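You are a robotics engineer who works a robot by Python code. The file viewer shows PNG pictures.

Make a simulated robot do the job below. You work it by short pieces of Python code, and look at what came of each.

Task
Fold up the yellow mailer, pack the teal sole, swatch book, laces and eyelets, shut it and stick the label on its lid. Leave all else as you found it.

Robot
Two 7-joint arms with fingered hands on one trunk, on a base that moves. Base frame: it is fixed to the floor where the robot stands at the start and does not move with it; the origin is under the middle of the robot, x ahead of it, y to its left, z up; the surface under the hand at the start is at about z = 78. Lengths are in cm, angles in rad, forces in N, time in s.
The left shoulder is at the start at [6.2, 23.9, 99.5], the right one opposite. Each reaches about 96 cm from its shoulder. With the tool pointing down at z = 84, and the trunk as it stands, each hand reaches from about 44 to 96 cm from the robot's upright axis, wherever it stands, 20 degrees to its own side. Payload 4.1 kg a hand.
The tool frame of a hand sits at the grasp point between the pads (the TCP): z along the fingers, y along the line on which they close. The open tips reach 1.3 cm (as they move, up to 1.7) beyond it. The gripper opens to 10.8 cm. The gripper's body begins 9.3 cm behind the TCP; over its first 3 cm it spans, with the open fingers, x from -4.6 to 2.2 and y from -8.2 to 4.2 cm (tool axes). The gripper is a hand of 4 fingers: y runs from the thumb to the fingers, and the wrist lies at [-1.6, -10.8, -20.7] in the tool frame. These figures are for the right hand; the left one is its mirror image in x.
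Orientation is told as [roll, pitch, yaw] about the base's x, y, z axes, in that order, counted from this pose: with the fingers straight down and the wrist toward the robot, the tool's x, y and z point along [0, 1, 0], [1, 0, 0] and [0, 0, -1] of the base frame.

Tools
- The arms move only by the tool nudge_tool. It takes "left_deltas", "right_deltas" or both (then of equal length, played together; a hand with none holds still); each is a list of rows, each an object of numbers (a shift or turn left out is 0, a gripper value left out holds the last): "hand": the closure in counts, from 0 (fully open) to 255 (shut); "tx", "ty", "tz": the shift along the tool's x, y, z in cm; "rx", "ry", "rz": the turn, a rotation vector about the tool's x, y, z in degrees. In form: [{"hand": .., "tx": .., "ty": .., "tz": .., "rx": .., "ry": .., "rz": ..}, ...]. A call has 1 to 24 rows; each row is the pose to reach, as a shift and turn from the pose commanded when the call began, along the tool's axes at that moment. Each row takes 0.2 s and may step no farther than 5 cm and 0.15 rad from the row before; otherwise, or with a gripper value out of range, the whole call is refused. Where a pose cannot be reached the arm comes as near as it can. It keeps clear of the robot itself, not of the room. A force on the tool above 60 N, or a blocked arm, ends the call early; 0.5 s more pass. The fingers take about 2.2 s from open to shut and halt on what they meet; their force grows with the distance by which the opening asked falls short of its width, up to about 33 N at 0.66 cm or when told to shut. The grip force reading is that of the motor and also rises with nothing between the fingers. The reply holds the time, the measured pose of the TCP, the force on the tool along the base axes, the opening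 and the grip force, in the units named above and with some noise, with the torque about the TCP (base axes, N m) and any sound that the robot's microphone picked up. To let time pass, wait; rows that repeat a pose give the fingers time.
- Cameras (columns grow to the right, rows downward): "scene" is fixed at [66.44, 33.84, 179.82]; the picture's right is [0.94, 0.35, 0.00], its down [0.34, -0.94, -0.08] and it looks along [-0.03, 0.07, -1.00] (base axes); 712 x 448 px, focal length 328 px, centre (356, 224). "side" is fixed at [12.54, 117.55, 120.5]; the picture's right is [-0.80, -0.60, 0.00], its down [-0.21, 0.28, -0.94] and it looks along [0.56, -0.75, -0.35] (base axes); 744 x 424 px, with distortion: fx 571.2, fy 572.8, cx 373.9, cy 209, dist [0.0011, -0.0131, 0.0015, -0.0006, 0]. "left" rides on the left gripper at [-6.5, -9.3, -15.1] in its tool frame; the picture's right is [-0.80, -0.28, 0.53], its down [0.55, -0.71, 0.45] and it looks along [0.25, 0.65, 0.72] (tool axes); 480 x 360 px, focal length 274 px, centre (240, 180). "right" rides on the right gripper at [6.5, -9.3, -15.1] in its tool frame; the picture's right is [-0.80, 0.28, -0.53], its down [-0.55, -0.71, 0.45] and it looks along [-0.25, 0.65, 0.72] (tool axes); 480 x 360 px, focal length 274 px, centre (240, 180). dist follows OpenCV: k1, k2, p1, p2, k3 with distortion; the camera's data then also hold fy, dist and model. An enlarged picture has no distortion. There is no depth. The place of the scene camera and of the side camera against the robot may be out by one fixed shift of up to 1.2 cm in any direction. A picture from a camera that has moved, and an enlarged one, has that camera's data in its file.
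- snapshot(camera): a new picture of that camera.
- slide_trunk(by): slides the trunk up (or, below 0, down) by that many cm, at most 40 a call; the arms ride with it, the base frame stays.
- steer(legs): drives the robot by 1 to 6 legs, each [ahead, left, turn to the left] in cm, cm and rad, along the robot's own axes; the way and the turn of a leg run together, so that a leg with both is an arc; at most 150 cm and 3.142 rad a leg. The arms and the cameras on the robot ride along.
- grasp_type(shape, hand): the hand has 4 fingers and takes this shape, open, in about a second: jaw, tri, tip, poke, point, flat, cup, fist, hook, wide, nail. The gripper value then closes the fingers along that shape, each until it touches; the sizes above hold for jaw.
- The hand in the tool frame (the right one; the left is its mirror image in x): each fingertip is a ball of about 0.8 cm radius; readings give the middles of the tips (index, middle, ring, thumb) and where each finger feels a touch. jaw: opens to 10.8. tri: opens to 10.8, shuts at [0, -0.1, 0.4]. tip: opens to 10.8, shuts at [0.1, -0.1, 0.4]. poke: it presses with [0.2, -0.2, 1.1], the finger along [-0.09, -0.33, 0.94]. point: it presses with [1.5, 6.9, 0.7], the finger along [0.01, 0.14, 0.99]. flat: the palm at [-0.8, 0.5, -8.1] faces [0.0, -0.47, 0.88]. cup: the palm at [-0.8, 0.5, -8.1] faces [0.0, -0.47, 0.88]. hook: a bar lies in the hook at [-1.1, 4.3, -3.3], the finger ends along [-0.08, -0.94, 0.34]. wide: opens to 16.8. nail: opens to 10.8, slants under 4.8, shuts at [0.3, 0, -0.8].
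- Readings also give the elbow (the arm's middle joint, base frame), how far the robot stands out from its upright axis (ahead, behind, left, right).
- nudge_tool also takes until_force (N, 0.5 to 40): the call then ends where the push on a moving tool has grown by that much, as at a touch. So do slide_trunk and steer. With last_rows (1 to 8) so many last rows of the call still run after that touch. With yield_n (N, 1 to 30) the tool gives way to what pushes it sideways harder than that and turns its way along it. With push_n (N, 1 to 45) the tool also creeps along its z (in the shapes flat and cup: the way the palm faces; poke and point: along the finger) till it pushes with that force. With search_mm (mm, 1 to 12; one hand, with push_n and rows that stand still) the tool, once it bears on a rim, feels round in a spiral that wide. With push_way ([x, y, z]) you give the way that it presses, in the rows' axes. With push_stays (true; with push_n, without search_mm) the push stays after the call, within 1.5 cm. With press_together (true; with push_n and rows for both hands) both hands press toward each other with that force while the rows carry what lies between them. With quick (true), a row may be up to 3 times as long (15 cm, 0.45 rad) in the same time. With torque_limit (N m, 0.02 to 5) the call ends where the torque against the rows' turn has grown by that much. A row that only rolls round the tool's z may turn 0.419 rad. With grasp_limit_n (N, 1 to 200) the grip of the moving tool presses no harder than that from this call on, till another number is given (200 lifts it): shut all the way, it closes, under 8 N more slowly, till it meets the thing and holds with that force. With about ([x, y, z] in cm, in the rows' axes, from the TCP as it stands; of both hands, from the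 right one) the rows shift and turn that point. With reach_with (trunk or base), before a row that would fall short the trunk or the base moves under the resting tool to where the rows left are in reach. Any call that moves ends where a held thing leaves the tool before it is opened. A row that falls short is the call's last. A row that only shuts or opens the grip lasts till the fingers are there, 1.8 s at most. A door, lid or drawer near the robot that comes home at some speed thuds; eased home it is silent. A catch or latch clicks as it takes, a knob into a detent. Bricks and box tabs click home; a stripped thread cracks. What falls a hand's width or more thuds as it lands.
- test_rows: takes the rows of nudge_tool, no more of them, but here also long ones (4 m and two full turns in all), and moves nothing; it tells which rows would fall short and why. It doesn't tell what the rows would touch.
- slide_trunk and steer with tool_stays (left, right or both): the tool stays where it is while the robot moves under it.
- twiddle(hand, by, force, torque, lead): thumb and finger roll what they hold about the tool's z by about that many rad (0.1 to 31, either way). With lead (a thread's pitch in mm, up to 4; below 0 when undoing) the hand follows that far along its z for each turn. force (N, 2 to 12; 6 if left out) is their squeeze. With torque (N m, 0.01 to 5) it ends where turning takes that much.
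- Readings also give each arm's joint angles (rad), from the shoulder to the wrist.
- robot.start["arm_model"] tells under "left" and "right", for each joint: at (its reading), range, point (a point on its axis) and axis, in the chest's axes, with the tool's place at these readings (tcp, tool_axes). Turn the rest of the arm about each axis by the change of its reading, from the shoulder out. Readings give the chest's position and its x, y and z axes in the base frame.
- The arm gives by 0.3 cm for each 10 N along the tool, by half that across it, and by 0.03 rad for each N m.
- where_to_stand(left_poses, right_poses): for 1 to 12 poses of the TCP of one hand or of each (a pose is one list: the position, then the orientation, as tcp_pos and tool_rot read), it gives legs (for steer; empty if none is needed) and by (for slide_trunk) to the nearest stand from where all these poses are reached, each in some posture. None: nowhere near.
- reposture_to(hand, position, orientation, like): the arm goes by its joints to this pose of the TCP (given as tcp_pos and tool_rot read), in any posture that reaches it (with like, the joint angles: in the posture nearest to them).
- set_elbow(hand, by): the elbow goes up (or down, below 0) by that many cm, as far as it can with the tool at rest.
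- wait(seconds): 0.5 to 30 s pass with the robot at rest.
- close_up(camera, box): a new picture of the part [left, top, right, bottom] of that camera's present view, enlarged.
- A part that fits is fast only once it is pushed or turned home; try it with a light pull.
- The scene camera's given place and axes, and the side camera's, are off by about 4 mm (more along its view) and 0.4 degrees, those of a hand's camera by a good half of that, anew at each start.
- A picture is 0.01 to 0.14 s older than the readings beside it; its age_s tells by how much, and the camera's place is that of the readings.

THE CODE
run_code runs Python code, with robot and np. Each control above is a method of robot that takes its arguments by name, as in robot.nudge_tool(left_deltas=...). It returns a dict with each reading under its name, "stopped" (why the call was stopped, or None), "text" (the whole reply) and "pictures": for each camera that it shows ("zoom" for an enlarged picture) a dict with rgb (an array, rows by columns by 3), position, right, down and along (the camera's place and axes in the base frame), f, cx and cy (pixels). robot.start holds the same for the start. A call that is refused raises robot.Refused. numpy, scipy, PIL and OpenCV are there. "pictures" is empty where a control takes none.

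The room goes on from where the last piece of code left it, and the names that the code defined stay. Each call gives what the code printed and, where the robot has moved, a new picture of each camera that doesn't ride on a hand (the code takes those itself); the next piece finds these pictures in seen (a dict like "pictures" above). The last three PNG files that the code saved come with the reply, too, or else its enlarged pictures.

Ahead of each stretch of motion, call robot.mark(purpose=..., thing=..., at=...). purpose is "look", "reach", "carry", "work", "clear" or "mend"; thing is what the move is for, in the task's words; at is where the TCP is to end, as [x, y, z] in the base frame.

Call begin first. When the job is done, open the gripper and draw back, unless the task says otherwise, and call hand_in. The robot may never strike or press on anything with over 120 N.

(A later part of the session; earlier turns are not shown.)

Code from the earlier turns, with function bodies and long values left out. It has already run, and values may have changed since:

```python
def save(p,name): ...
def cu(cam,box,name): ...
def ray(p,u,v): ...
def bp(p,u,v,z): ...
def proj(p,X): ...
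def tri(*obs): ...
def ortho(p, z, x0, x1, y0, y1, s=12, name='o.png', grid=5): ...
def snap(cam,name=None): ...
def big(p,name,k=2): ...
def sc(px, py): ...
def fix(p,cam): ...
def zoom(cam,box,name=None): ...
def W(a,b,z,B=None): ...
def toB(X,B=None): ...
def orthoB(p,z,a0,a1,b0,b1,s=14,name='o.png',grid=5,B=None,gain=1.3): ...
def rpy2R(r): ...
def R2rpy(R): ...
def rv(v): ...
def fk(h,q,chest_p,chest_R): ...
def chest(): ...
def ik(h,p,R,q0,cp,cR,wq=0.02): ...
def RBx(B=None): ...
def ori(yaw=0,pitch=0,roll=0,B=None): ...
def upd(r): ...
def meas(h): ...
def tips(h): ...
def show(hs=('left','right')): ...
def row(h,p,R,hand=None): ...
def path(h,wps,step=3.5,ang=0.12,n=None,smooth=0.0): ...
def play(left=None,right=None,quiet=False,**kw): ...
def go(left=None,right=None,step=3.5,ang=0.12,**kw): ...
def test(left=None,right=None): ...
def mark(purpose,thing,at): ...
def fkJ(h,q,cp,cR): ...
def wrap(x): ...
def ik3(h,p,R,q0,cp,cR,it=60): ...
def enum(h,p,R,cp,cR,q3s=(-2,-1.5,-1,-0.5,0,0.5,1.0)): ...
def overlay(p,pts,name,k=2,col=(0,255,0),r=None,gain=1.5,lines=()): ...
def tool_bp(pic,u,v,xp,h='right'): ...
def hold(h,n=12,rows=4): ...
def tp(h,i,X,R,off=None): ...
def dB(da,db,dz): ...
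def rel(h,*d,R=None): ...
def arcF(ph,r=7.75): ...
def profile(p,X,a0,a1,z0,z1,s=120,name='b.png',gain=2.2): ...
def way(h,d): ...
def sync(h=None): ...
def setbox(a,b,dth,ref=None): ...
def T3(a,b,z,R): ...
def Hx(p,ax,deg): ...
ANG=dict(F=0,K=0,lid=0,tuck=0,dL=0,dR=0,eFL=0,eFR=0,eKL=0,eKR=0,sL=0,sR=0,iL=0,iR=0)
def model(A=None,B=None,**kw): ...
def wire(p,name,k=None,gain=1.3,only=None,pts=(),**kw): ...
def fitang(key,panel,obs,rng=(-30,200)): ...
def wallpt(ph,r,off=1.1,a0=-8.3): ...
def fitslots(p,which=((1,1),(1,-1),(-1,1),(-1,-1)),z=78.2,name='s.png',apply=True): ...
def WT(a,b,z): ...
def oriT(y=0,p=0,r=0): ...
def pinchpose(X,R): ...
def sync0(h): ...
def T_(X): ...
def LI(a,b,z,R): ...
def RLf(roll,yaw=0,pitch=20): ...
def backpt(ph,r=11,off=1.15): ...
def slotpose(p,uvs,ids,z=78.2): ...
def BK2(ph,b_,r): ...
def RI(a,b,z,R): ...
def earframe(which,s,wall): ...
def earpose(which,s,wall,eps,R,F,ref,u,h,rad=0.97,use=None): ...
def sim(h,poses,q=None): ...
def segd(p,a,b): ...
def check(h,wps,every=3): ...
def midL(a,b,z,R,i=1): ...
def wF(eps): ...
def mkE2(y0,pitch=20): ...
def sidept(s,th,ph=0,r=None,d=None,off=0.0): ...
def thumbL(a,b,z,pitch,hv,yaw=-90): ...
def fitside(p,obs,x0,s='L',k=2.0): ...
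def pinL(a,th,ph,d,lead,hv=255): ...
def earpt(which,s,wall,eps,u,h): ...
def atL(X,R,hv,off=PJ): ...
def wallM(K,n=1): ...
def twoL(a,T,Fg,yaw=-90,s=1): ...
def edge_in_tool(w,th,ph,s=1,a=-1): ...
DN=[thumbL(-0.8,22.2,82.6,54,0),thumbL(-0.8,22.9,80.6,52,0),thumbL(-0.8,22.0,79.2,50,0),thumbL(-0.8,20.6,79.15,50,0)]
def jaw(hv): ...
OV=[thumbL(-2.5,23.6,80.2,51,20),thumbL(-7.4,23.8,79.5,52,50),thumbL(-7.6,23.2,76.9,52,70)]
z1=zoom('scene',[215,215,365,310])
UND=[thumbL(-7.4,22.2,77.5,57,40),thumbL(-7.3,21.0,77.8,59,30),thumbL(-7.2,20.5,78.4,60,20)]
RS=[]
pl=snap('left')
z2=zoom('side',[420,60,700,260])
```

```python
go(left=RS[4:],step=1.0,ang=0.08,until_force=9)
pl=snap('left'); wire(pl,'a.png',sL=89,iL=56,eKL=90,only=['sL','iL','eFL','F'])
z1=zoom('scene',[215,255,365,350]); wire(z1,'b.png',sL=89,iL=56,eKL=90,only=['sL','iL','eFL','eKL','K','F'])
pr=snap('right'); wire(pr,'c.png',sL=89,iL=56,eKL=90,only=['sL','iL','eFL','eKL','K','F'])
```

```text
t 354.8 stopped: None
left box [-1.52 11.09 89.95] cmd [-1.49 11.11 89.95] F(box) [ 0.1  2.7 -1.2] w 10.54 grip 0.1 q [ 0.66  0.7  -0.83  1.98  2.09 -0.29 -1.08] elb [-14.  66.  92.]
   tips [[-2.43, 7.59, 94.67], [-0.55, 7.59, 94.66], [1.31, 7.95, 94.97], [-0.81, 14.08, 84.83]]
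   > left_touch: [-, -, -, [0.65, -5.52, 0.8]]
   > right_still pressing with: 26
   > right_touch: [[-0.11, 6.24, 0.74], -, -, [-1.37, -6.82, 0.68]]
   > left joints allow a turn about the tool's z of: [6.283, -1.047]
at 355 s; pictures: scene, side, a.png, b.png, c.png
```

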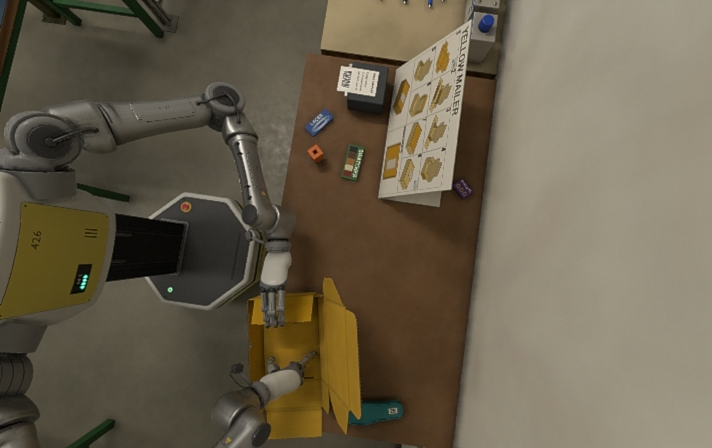

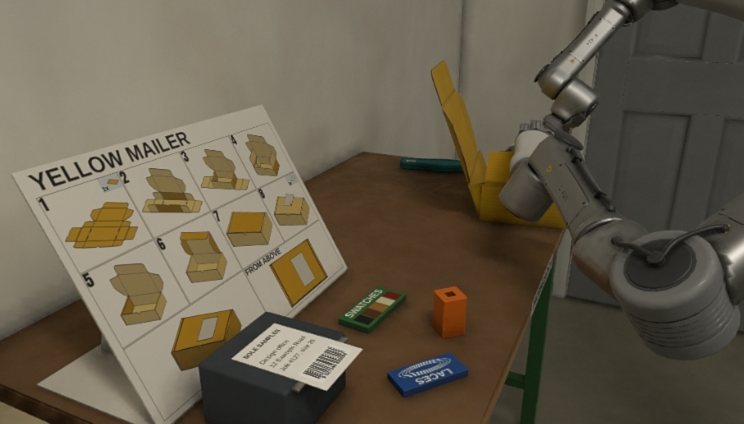

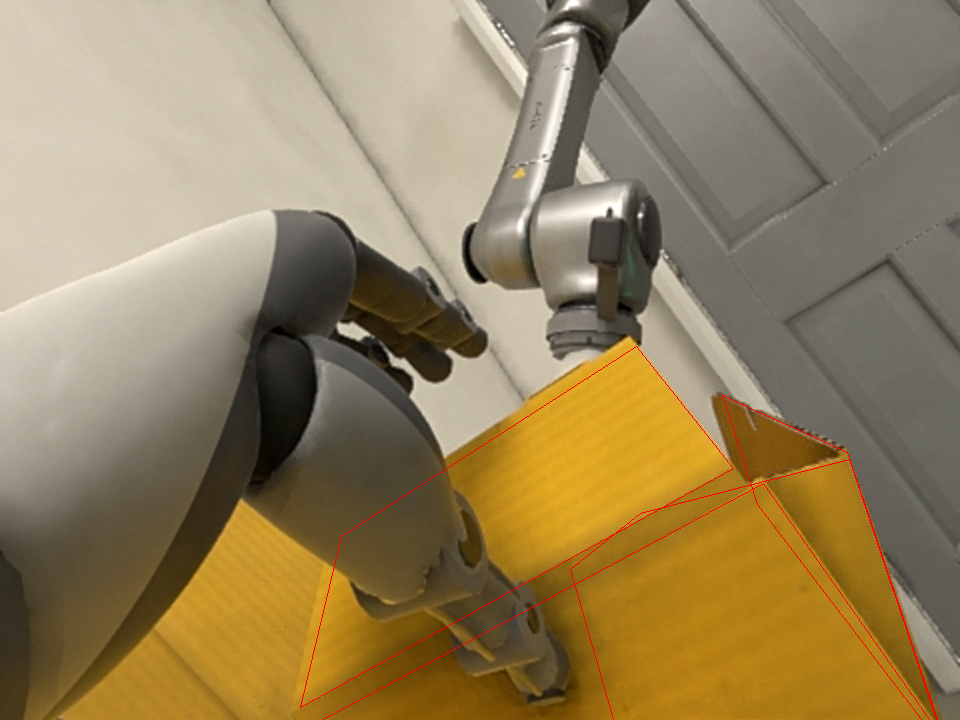

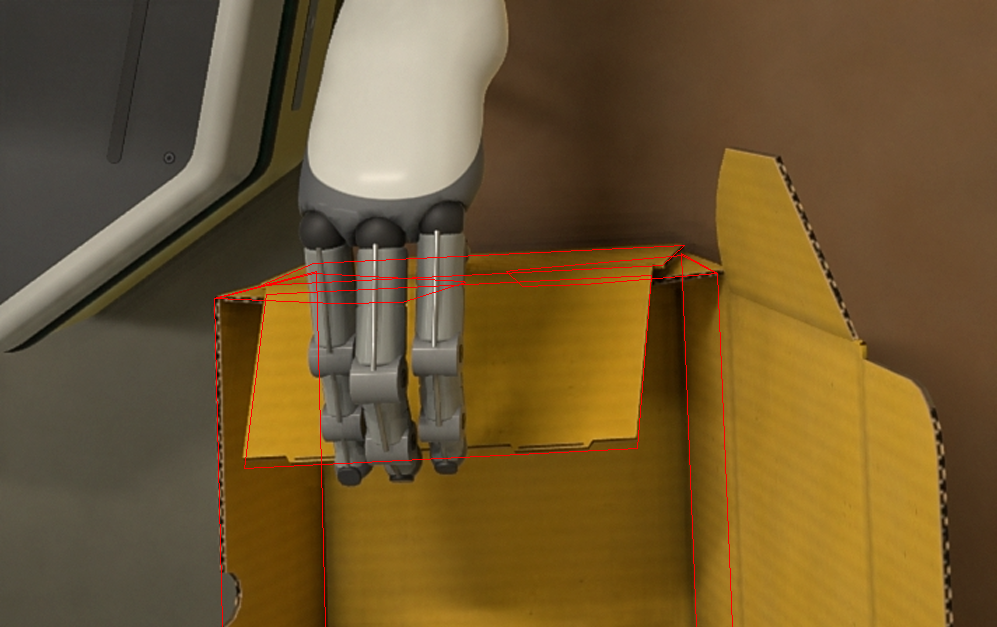

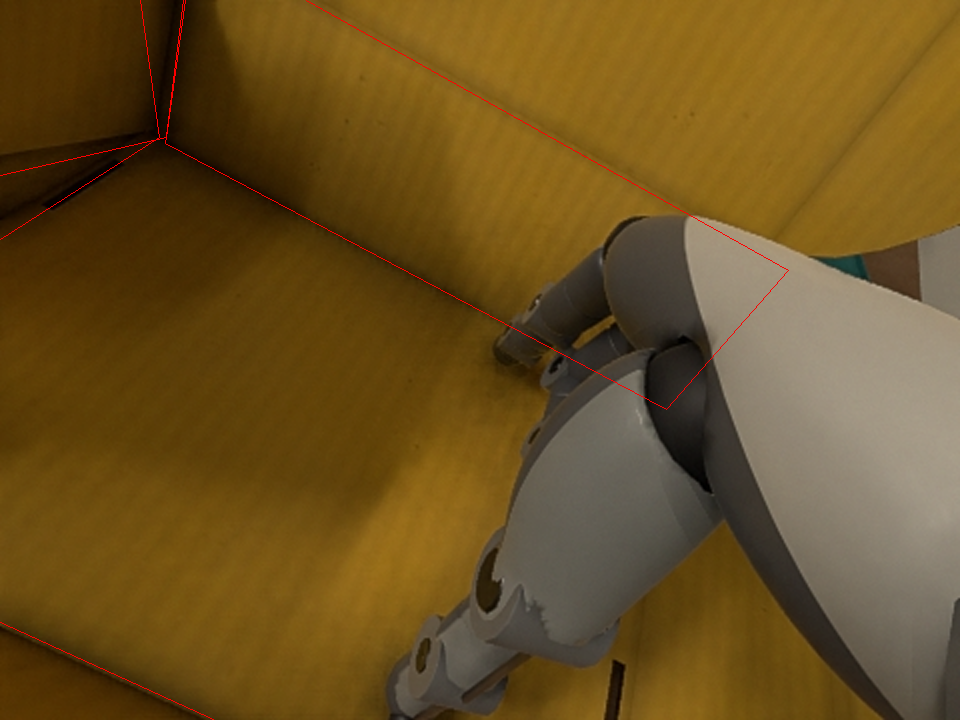

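```python
def twoL(a,T,Fg,yaw=-90):
    d=np.array(Fg)-np.array(T); w=np.linalg.norm(d); p=np.degrees(np.arctan2(d[1],-d[0])); hv=float(np.clip(255*(12.1-w)/10.25,0,255))
    return thumbL(a,T[0],T[1],p,hv,yaw)
def foldL(ph,d,tz,tb=13.85,a=-0.5,th=90): return twoL(a,(tb,tz),sidept(1,th,ph,d=d,off=0.93))
F1=[foldL(50,5.6,84.7),foldL(62,5.5,84.6),foldL(74,5.5,84.5),foldL(86,5.5,84.4)]
print([(np.round(toB(w[0]),1).tolist(),round(w[2])) for w in F1]); test(left=F1)
mark('work','yellow mailer: left inner wall over',F1[-1][0])
go(left=F1[:1],step=0.6,quiet=True)
go(left=F1[1:],step=0.6,ang=0.05,until_force=6)
pl=snap('left'); wire(pl,'a.png',sL=89,iL=86,eKL=90,only=['sL','iL','eFL','F'])
z1=zoom('scene',[215,255,365,350]); wire(z1,'b.png',sL=89,iL=86,K=67,eKL=90,only=['sL','iL','eFL','eKL','K','F'])
pr=snap('right'); wire(pr,'c.png',sL=89,iL=86,K=67,eKL=90,only=['sL','iL','eFL','eKL','K','F'])
```

```text
[([-0.9, 11.6, 88.0], 103), ([-0.9, 11.2, 87.5], 105), ([-0.9, 10.8, 87.0], 106), ([-0.9, 10.6, 86.4], 110)]
every row is in reach
left fingertips at the last pose, as now bent (base frame): [[53.3, 7.4, 88.7], [55.0, 8.1, 88.7], [56.6, 9.0, 89.1], [50.7, 17.8, 83.5]]
t 358.6 stopped: None
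left box [-0.85 10.54 86.16] cmd [-0.91 10.57 86.37] F(box) [1.6 5.  0.4] w 6.71 grip 22.6 q [ 1.66  0.74 -1.89  1.98  2.41  0.18 -0.79] elb [ -2.  55. 123.]
   tips [[-1.76, 7.5, 87.32], [0.16, 7.89, 87.14], [1.84, 7.71, 87.56], [-0.23, 14.95, 83.65]]
   > left_touch: [[-1.01, 3.65, -1.83], -, -, [0.61, -4.57, 0.4]]
   > right_still pressing with: 26
   > right_touch: [[-0.12, 6.44, 0.67], -, -, [-1.45, -6.81, 0.73]]
   > left joints allow a turn about the tool's z of: [3.491, -0.524]
at 359 s; pictures: scene, side, a.png, b.png, c.png
```

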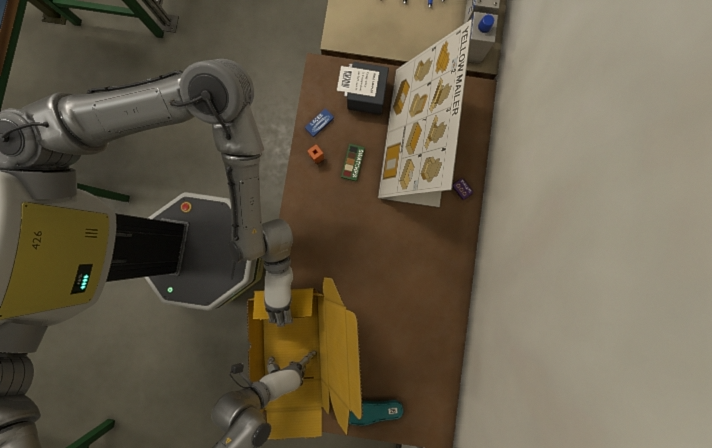

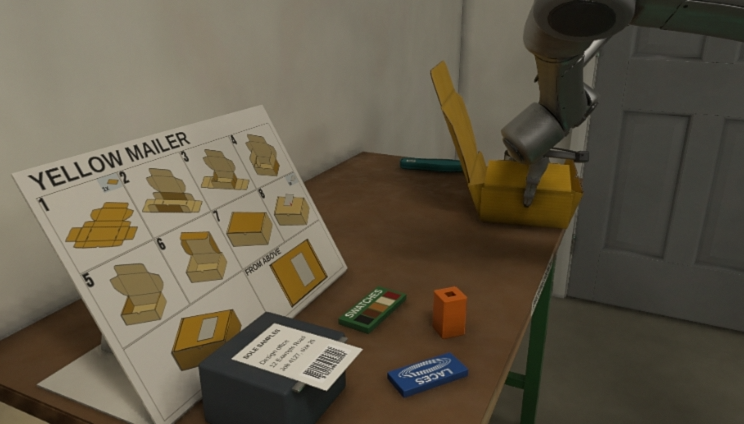

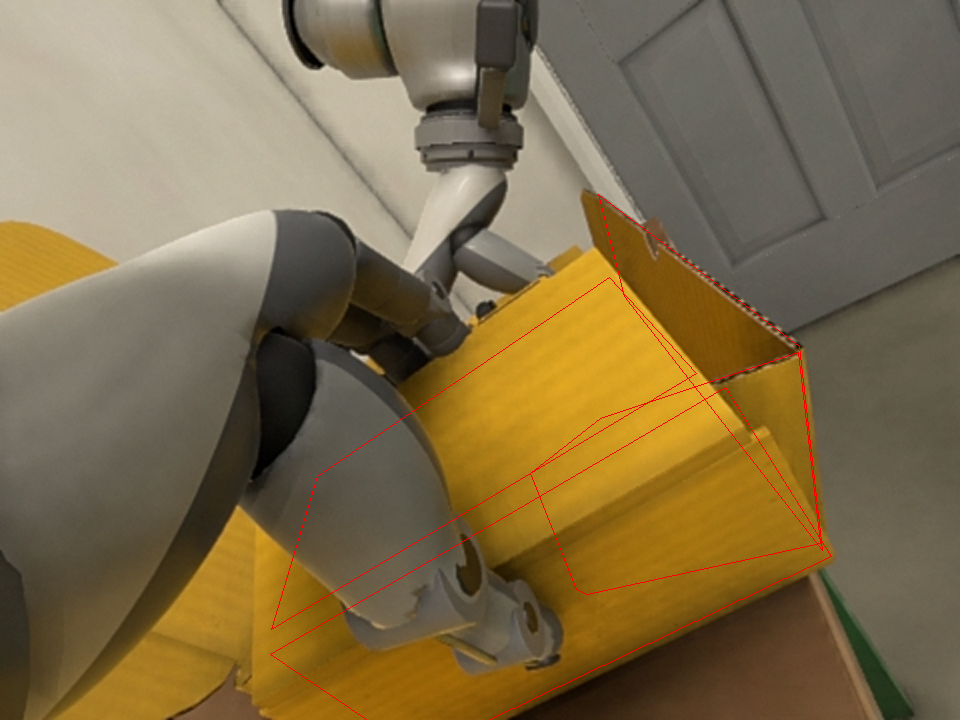

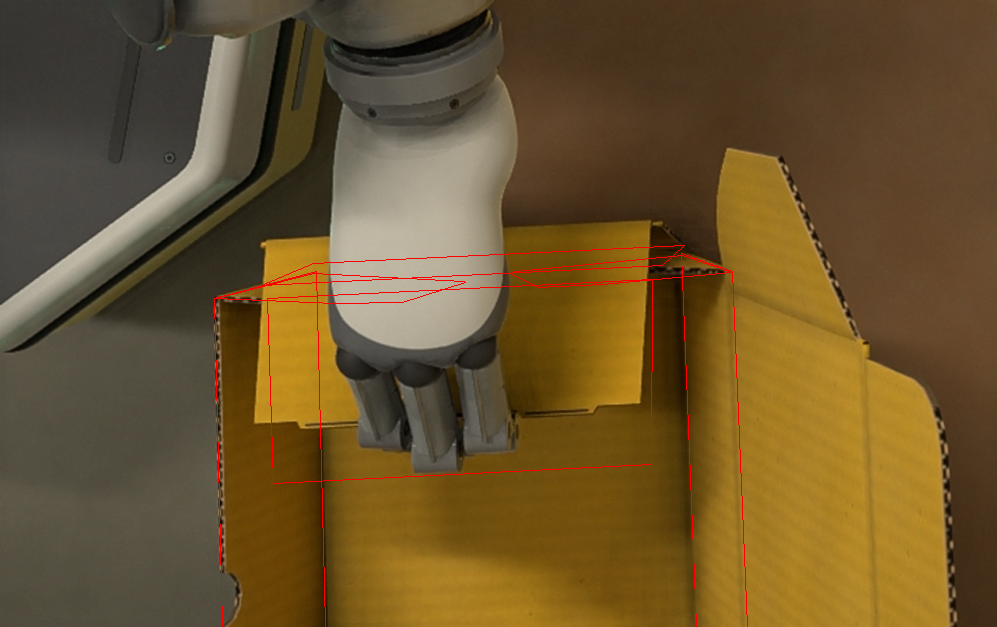

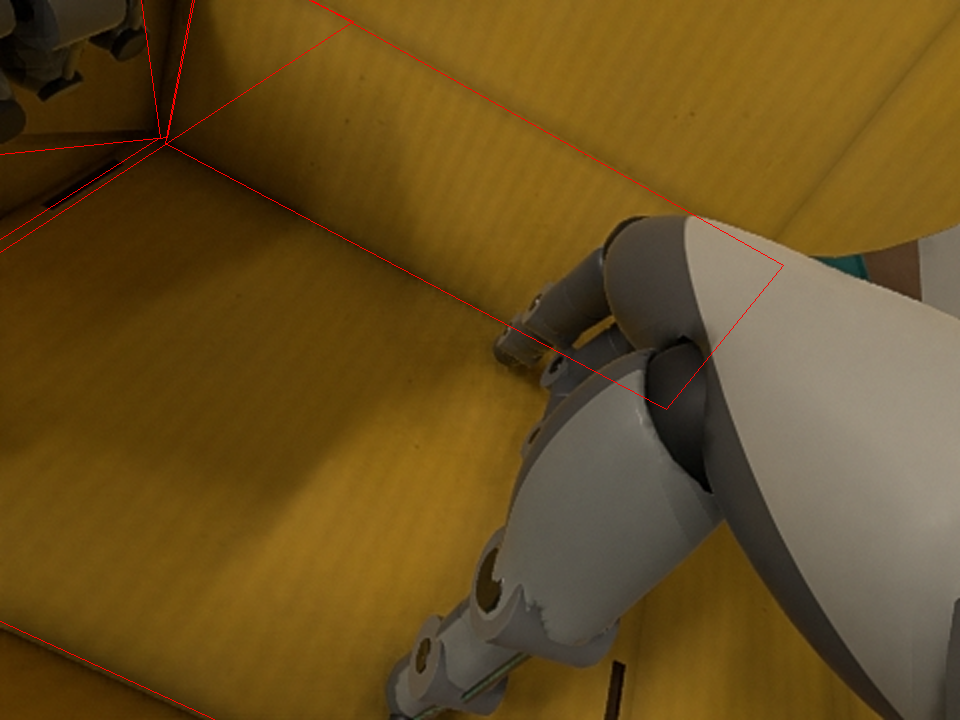

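```python
sync0('left')
mark('mend','yellow mailer: left inner wall over',F1[0][0])
P=path('left',[thumbL(-0.5,14.6,84.0,28,30)],n=5)
play(left=P+[P[-1]],quiet=True)
go(left=[thumbL(-0.5,14.0,84.5,40,15),thumbL(-0.5,13.8,84.6,52,15)],step=0.8,ang=0.06)
P=path('left',[thumbL(-0.5,13.8,84.6,54,118)],n=8)
play(left=P+[P[-1]]*2)
pl=snap('left'); wire(pl,'a.png',sL=89,iL=56,eKL=90,only=['sL','iL','eFL','F'])
z1=zoom('scene',[215,255,365,350]); wire(z1,'b.png',sL=89,iL=56,K=67,eKL=90,only=['sL','iL','eFL','eKL','K','F'])
```

```text
t 362.8 stopped: None
left box [-1.32 10.53 89.47] cmd [-1.18 10.6  89.23] F(box) [1.1 0.8 0.4] w 9.79 grip 0.0 q [ 0.77  0.75 -0.98  2.01  1.84 -0.19 -0.78] elb [-12.  66.  96.]
   tips [[-2.3, 6.62, 93.83], [-0.29, 6.55, 93.73], [1.43, 6.91, 94.01], [-0.65, 14.0, 84.65]]
   > left_touch: [-, -, -, [0.75, -5.43, 0.68]]
   > right_still pressing with: 26
   > right_touch: [[-0.11, 6.38, 0.63], -, -, [-1.37, -6.76, 0.72]]
   > left joints allow a turn about the tool's z of: [6.283, 0.0]
t 365.4 stopped: None
left box [-1.05 11.62 88.01] cmd [-0.89 11.92 87.75] F(box) [ 0.   2.1 -0.7] w 6.82 grip 4.7 q [ 0.62  0.68 -0.81  1.97  1.94 -0.34 -0.97] elb [-15.  66.  91.]
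   tips [[-1.82, 8.87, 90.89], [-0.09, 8.78, 91.2], [1.61, 9.38, 91.11], [-0.62, 13.73, 84.44]]
   > left_mean force: [-0.89, 1.98, -0.66]
   > left_touch: [-, -, -, [0.34, -3.66, 0.86]]
   > right_mean force: [-0.35, -1.18, 25.91]
   > right_still pressing with: 26
   > right_touch: [[-0.08, 6.3, 0.7], -, -, [-1.42, -6.88, 0.65]]
   > left joints allow a turn about the tool's z of: [6.283, -0.175]
at 366 s; pictures: scene, side, a.png, b.png
```

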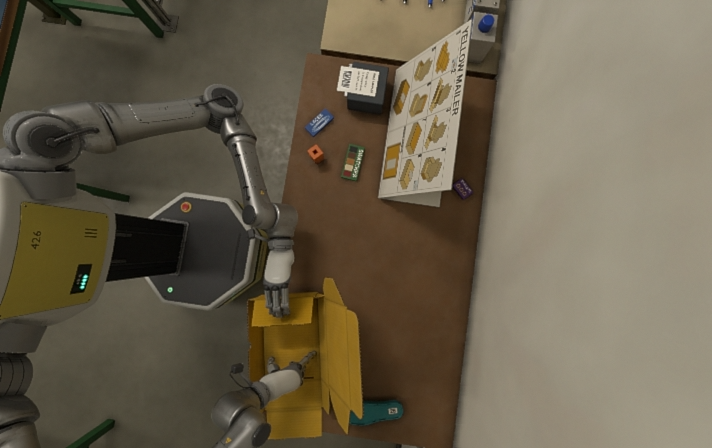

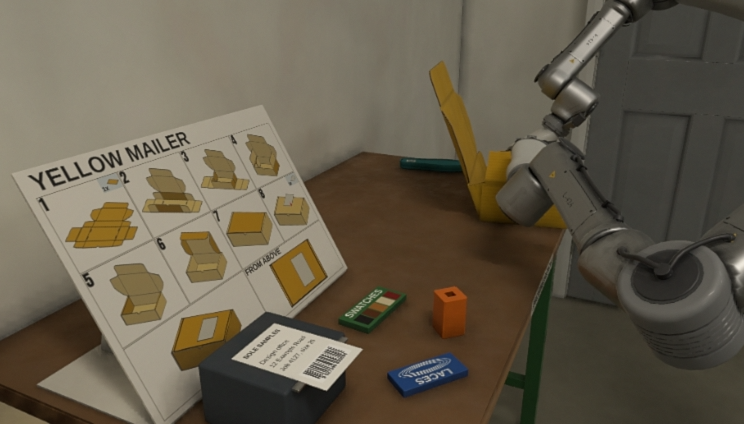

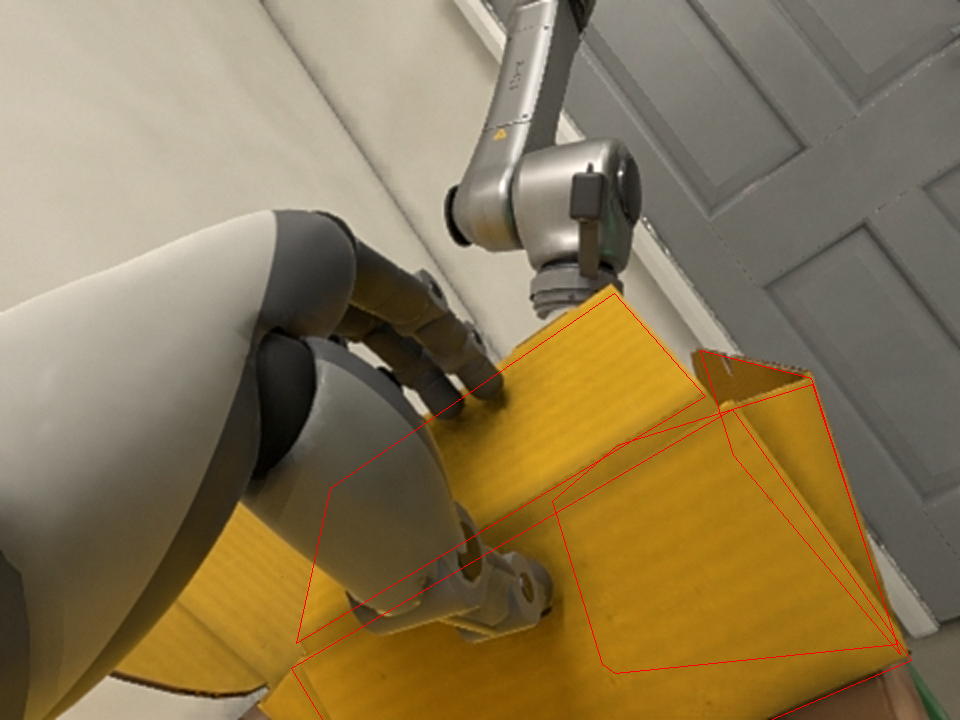

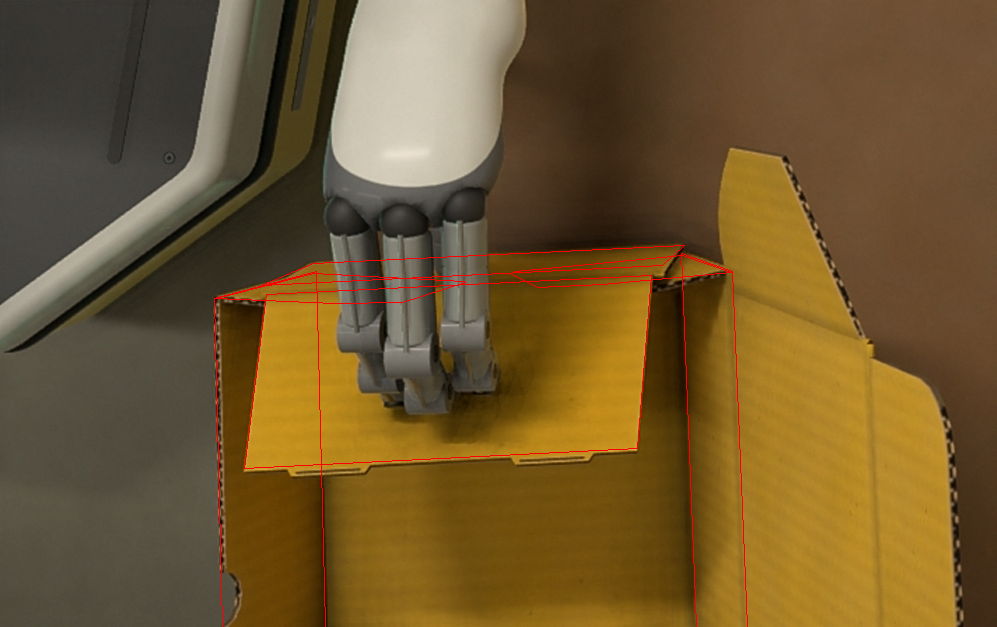

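```python
mark('work','yellow mailer: left inner wall over',F1[-1][0])
go(left=[thumbL(-0.5,13.85,84.5,40,118),thumbL(-0.5,13.85,84.4,27,118)],step=0.5,ang=0.04,until_force=6)
pl=snap('left'); wire(pl,'a.png',sL=89,iL=82,eKL=90,only=['sL','iL','eFL','F'])
z1=zoom('scene',[215,255,365,350]); wire(z1,'b.png',sL=89,iL=82,K=66,eKL=100,only=['sL','iL','eFL','eKL','K','F'])
z2=zoom('side',[440,130,620,250]); wire(z2,'c.png',sL=89,iL=82,K=66,eKL=100,only=['sL','iL','eFL','eKL','K','F'])
```

```text
t 369.1 stopped: stopped in row 12 (left hand): the force on the tool changed by as much as was asked; the commanded pose now lies on the row's line, as far along as the tool got
left box [-0.9  10.56 87.19] cmd [-0.89 10.54 87.1 ] F(box) [-1.2 -0.8  3.4] w 5.78 grip 0.0 q [ 1.56  0.79 -1.83  2.02  2.22  0.23 -0.7 ] elb [ -3.  58. 120.]
   tips [[-1.74, 7.19, 88.73], [0.01, 7.27, 88.76], [1.71, 7.4, 89.15], [-0.4, 13.52, 84.95]]
   > left_touch: [-, [0.88, 3.5, 1.27], -, -]
   > right_still pressing with: 26
   > right_touch: [[-0.12, 6.34, 0.84], -, -, [-1.47, -6.79, 0.67]]
   > left joints allow a turn about the tool's z of: [0.175, -0.698]
   > stopped in row 12 (left hand): the force on the tool changed by as much as was asked; the commanded pose now lies on the row's line, as far along as the tool got
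at 369 s; pictures: scene, side, a.png, b.png, c.png
```

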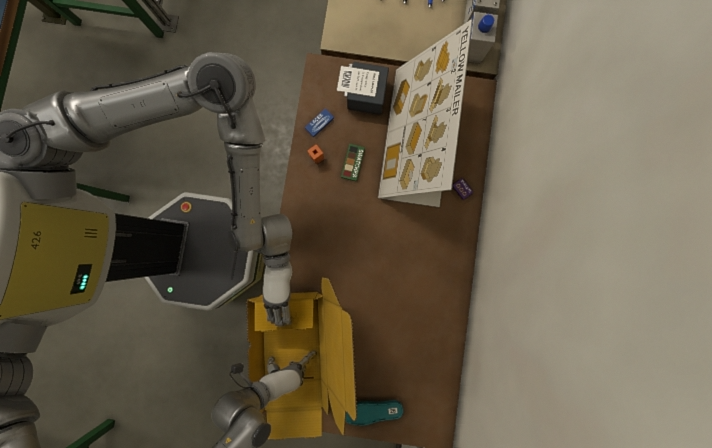

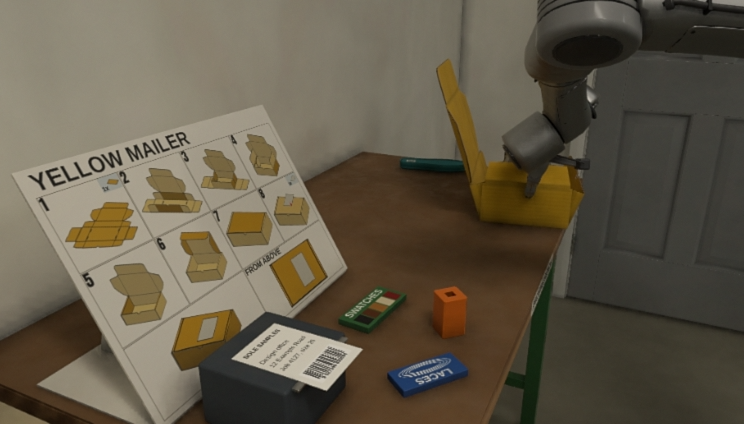

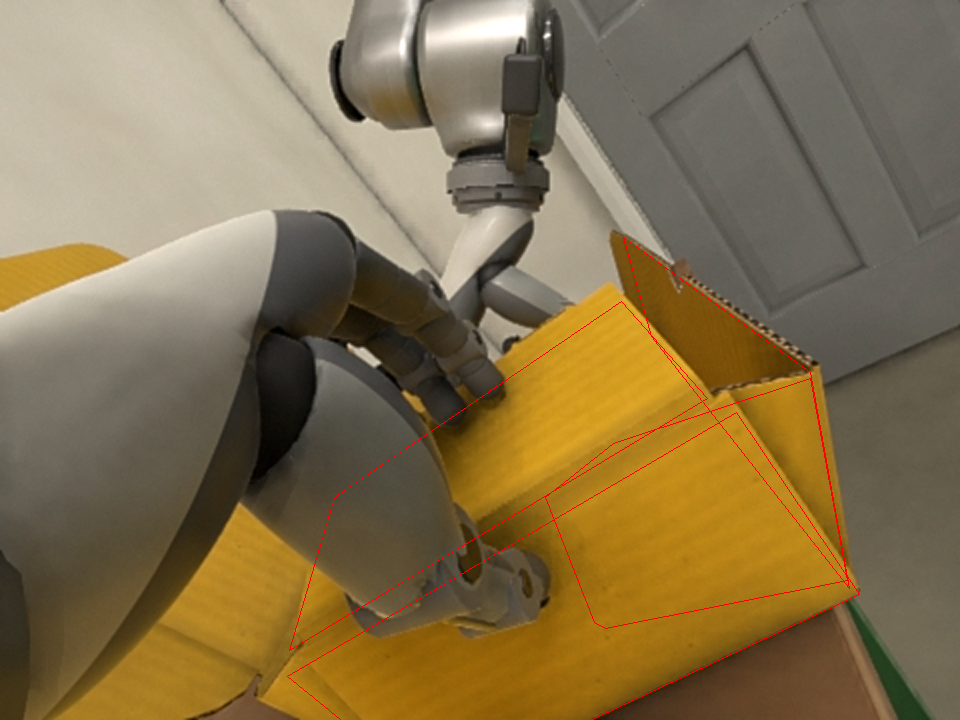

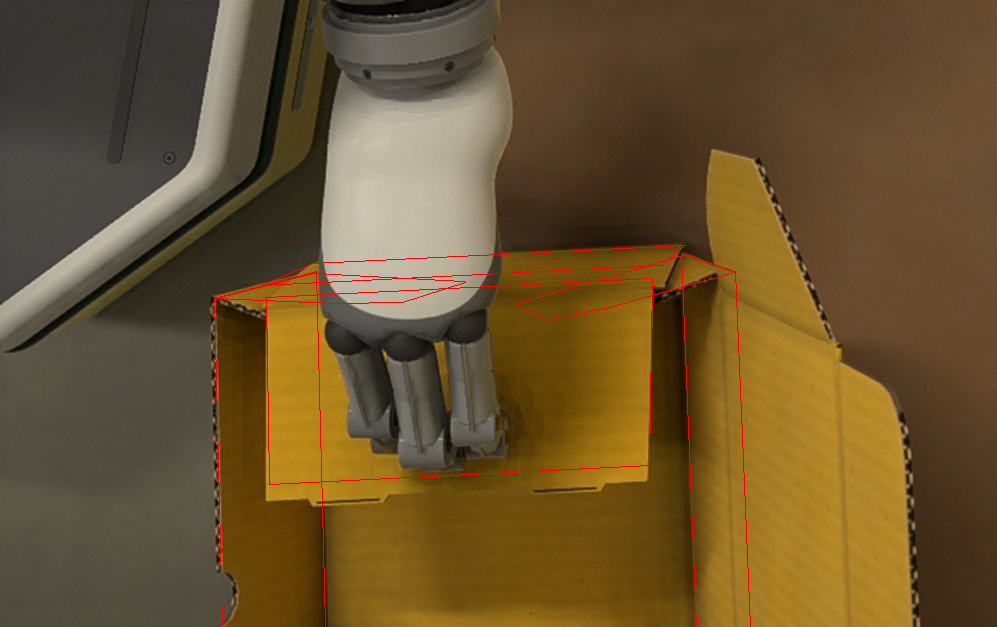

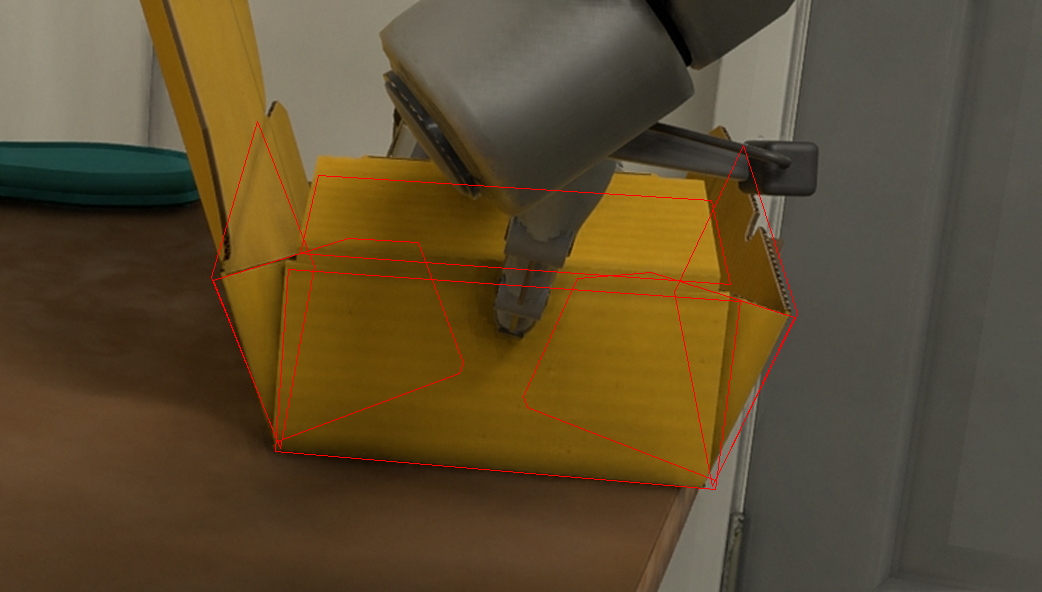

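```python
go(left=[thumbL(-0.5,14.15,84.4,20,118)],step=0.3,ang=0.03,until_force=12)
def look3(**kw):
    global pl,z1,z2
    pl=snap('left'); wire(pl,'a.png',only=['sL','iL','eFL','F'],**kw)
    z1=zoom('scene',[225,270,365,358]); wire(z1,'b.png',only=['sL','iL','eFL','eKL','K','F'],**kw)
    z2=zoom('side',[440,130,620,250]); wire(z2,'c.png',only=['sL','iL','eFL','eKL','K','F'],**kw)
look3(sL=90,iL=88,K=75,F=75,eKL=105,eFL=105)
```

```text
t 371.0 stopped: stopped in row 7 (left hand): the force on the tool changed by as much as was asked; the commanded pose now lies on the row's line, as far along as the tool got
left box [-0.85 10.62 87.27] cmd [-0.84 10.61 87.08] F(box) [-1.  -1.9  6.7] w 5.65 grip 0.1 q [ 1.71  0.74 -1.95  2.01  2.34  0.23 -0.7 ] elb [ -3.  54. 124.]
   tips [[-1.74, 7.33, 88.44], [0.15, 7.23, 88.3], [1.76, 7.29, 88.9], [-0.36, 13.81, 85.36]]
   > left_touch: [-, [0.86, 3.35, 1.46], -, -]
   > right_still pressing with: 26
   > right_touch: [[-0.1, 6.26, 0.84], -, -, [-1.42, -6.82, 0.71]]
   > left joints allow a turn about the tool's z of: [3.491, -0.524]
   > stopped in row 7 (left hand): the force on the tool changed by as much as was asked; the commanded pose now lies on the row's line, as far along as the tool got
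at 371 s; pictures: scene, side, a.png, b.png, c.png
```

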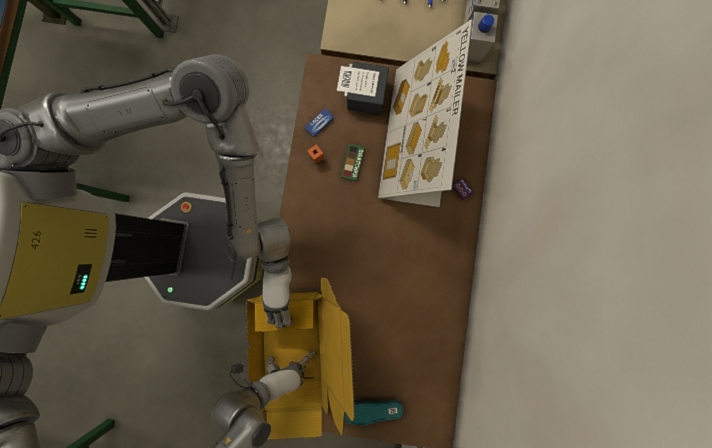

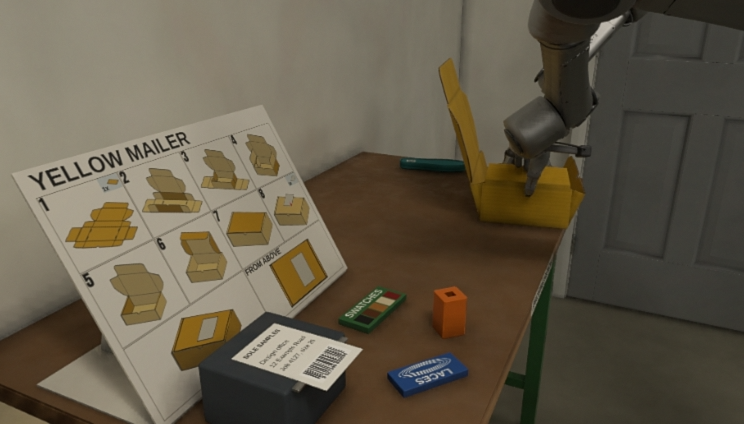

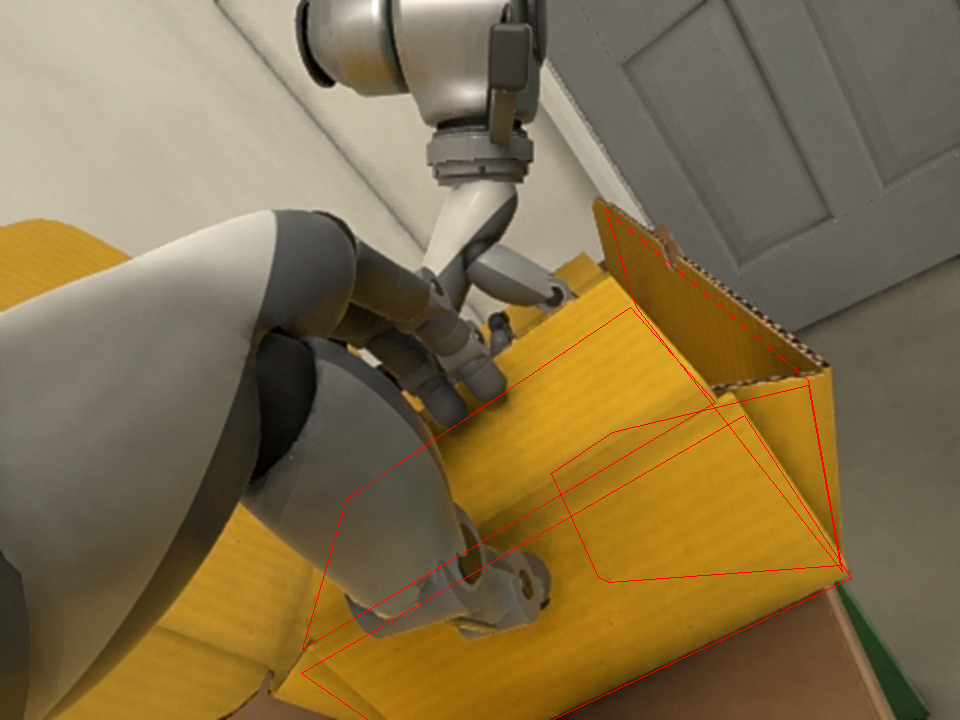

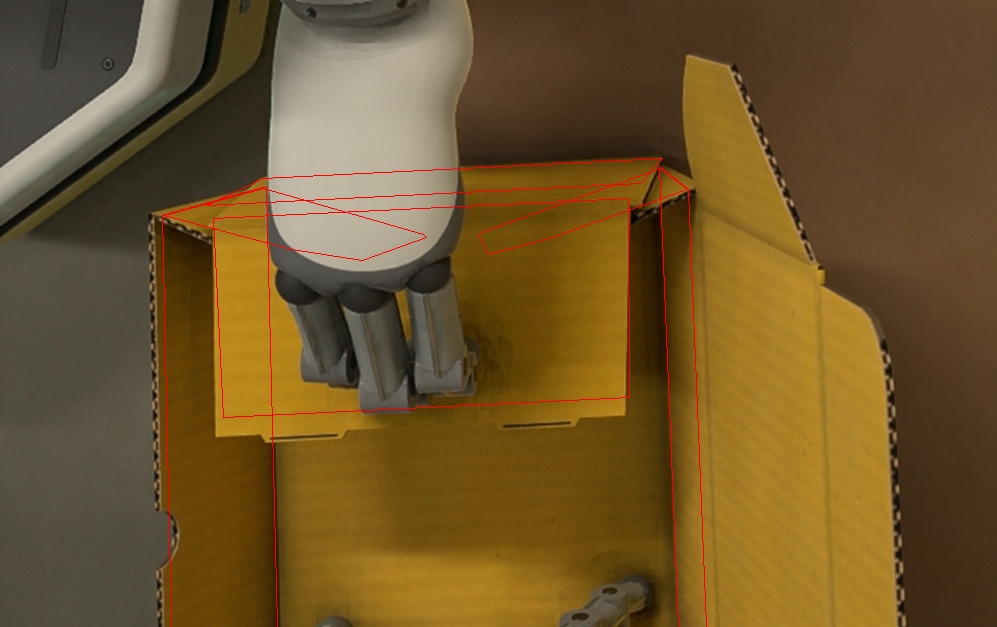

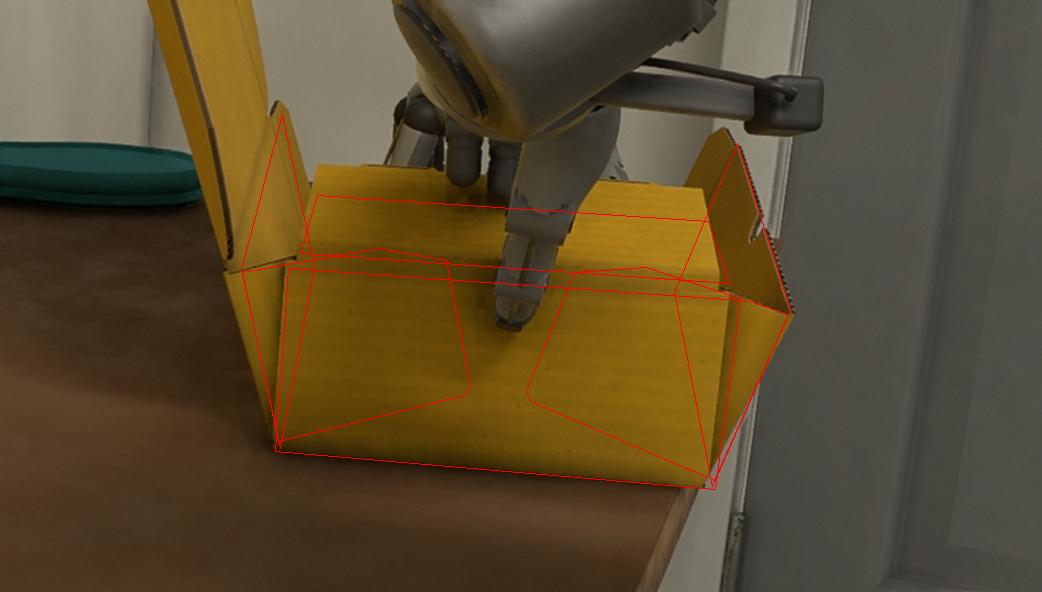

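```python
sync0('left')
go(left=[thumbL(-0.5,14.6,85.0,40,118),thumbL(-0.5,15.2,84.7,42,118)],step=0.5,ang=0.05,quiet=True)
go(left=[thumbL(-0.5,15.2,84.6,18,118)],step=0.4,ang=0.035,until_force=8)
look3(sL=80,iL=92,K=72,F=72,eKL=90,eFL=95)
```

```text
t 375.0 stopped: stopped in row 7 (left hand): the force on the tool changed by as much as was asked; the commanded pose now lies on the row's line, as far along as the tool got
left box [-0.78 12.4  87.21] cmd [-0.79 12.36 87.07] F(box) [ 1.2 -0.5  4.8] w 5.72 grip 0.1 q [ 1.55  0.83 -1.83  2.05  2.19  0.22 -0.68] elb [ -3.  59. 120.]
   tips [[-1.6, 9.11, 88.77], [0.18, 9.51, 88.7], [1.87, 9.24, 89.11], [-0.32, 15.38, 84.99]]
   > left_touch: [-, [1.11, 3.13, 1.23], -, -]
   > right_still pressing with: 26
   > right_touch: [[-0.15, 6.41, 0.7], -, -, [-1.47, -6.82, 0.75]]
   > left joints allow a turn about the tool's z of: [0.175, -0.698]
   > stopped in row 7 (left hand): the force on the tool changed by as much as was asked; the commanded pose now lies on the row's line, as far along as the tool got
at 375 s; pictures: scene, side, a.png, b.png, c.png
```

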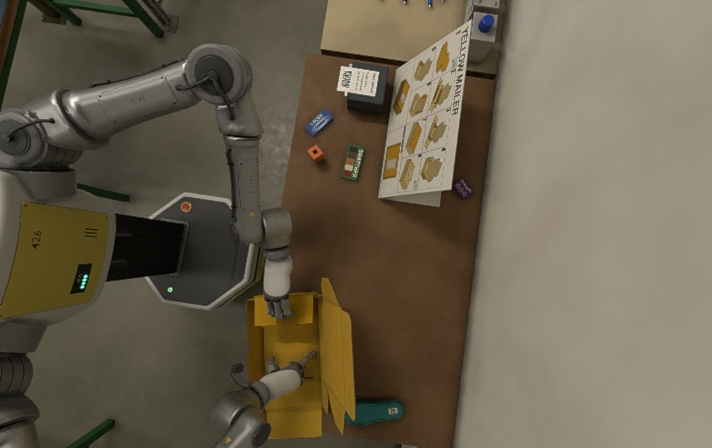

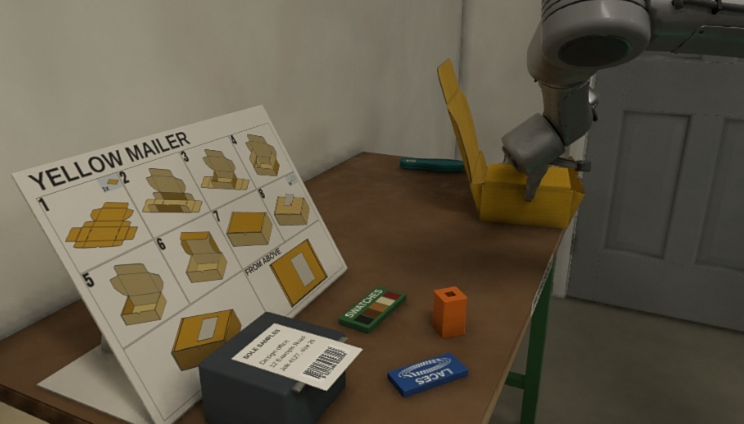

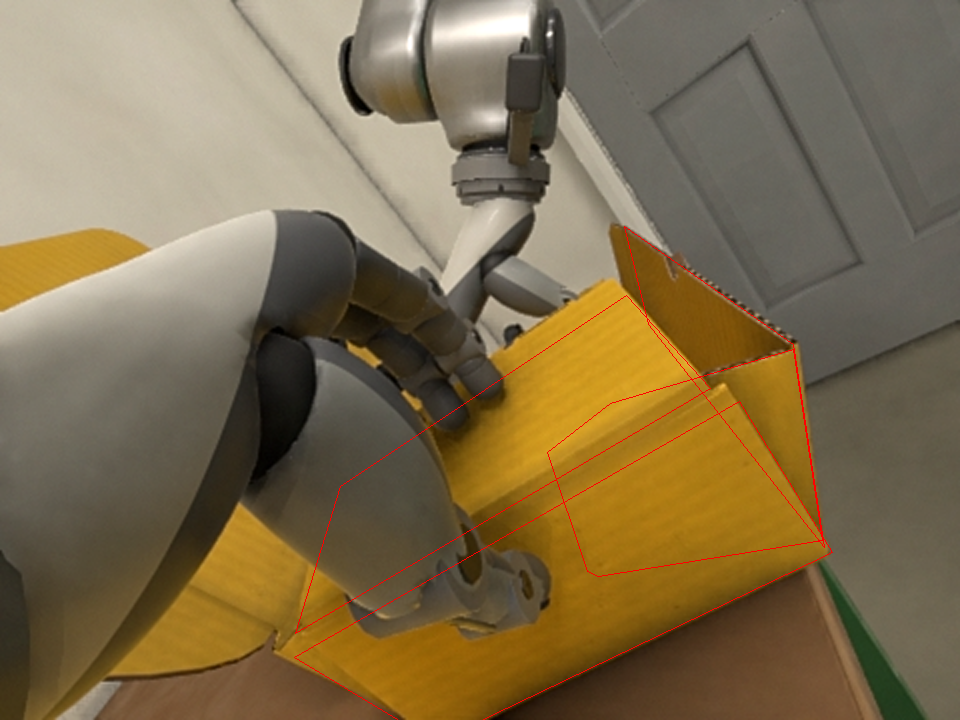

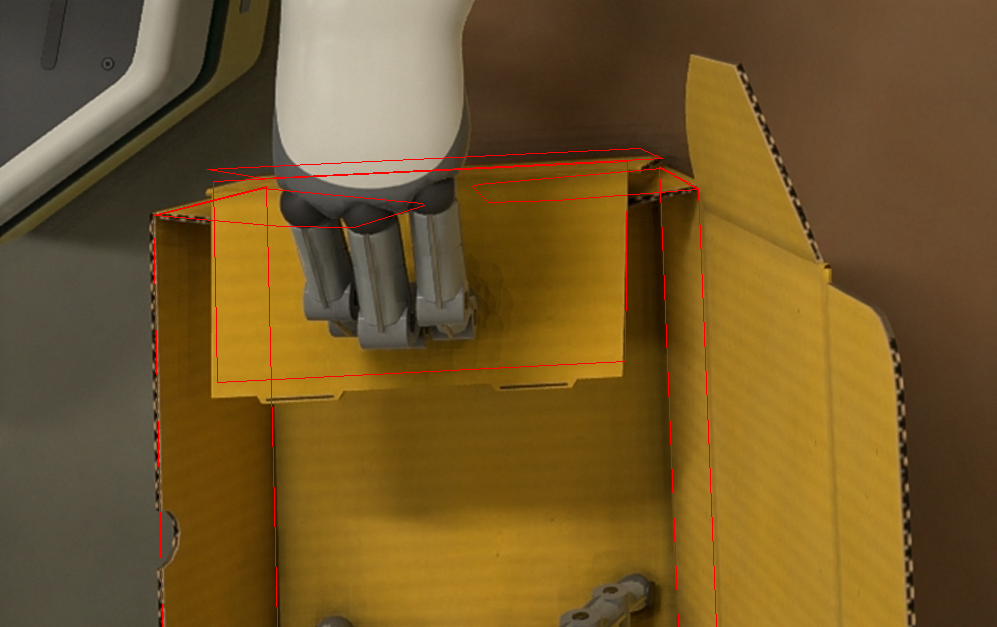

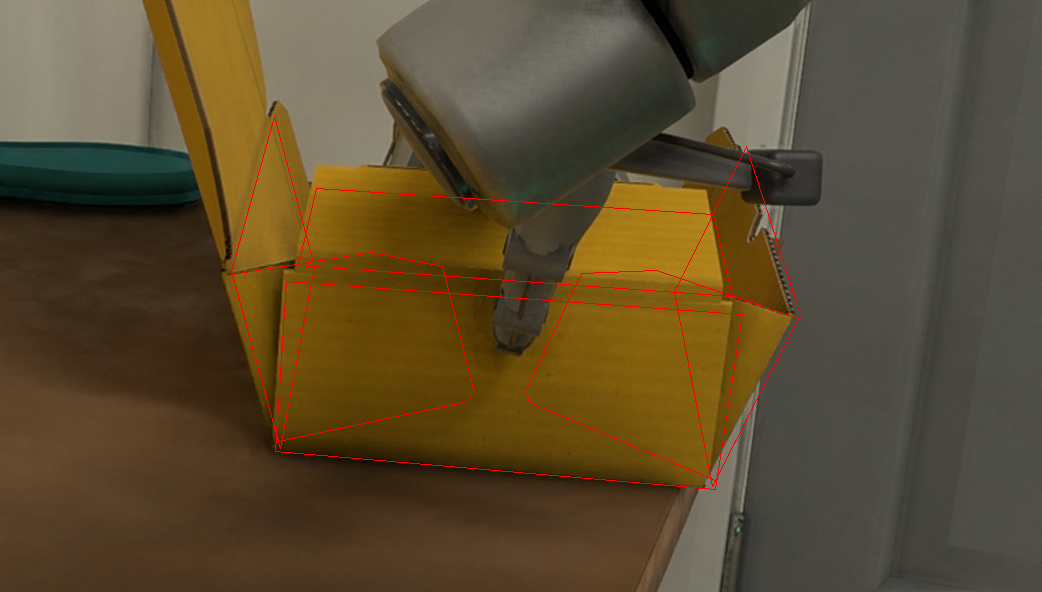

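```python
ANG.update(K=70,F=71.5,sL=83,iL=80,eKL=96,eFL=96,lid=0)
z2=zoom('side',[400,40,640,240]); wire(z2,'a.png',only=['lid','tuck','K','dL','dR'])
z1=zoom('scene',[230,260,400,440]); wire(z1,'b.png',only=['lid','tuck','K','dL','dR','F'])
IXR=np.array([0.0,6.25,0.25]); THR=np.array([-0.66,-6.1,0.1])
def idxR(a,b,z,R,hv=0): return (W(a,b,z)-R@IXR,R,hv)
Rt=ori(2,22,8)
LH=[idxR(6,-4.5,86,ori(2,2,12)),idxR(9,-4,102,ori(2,14,10)),idxR(14,-3,110.5,Rt),idxR(21,-3,110,Rt),idxR(21.3,-3,105.5,Rt)]
LP=[idxR(16,-3,106.6,Rt),idxR(11.5,-3,107.3,Rt),idxR(8.0,-3,107.4,Rt)]
test(right=LH+LP); check('right',LH+LP)
```

```text
every row is in reach
right fingertips at the last pose, as now bent (base frame): [[65.4, 3.6, 107.5], [58.6, -1.5, 109.6], [58.9, -3.4, 110.0], [55.1, -2.0, 102.6]]
min dist to orange 68.6 err 0.03 margins [0.82 1.15 0.37 0.41 0.61 1.47 1.  ] elbow z 125 end q [ 2.05  1.41 -1.98  2.1  -2.26  0.54 -1.7 ] end elbow [-39. -52. 135.]
at 375 s; pictures: scene, side, a.png, b.png
```

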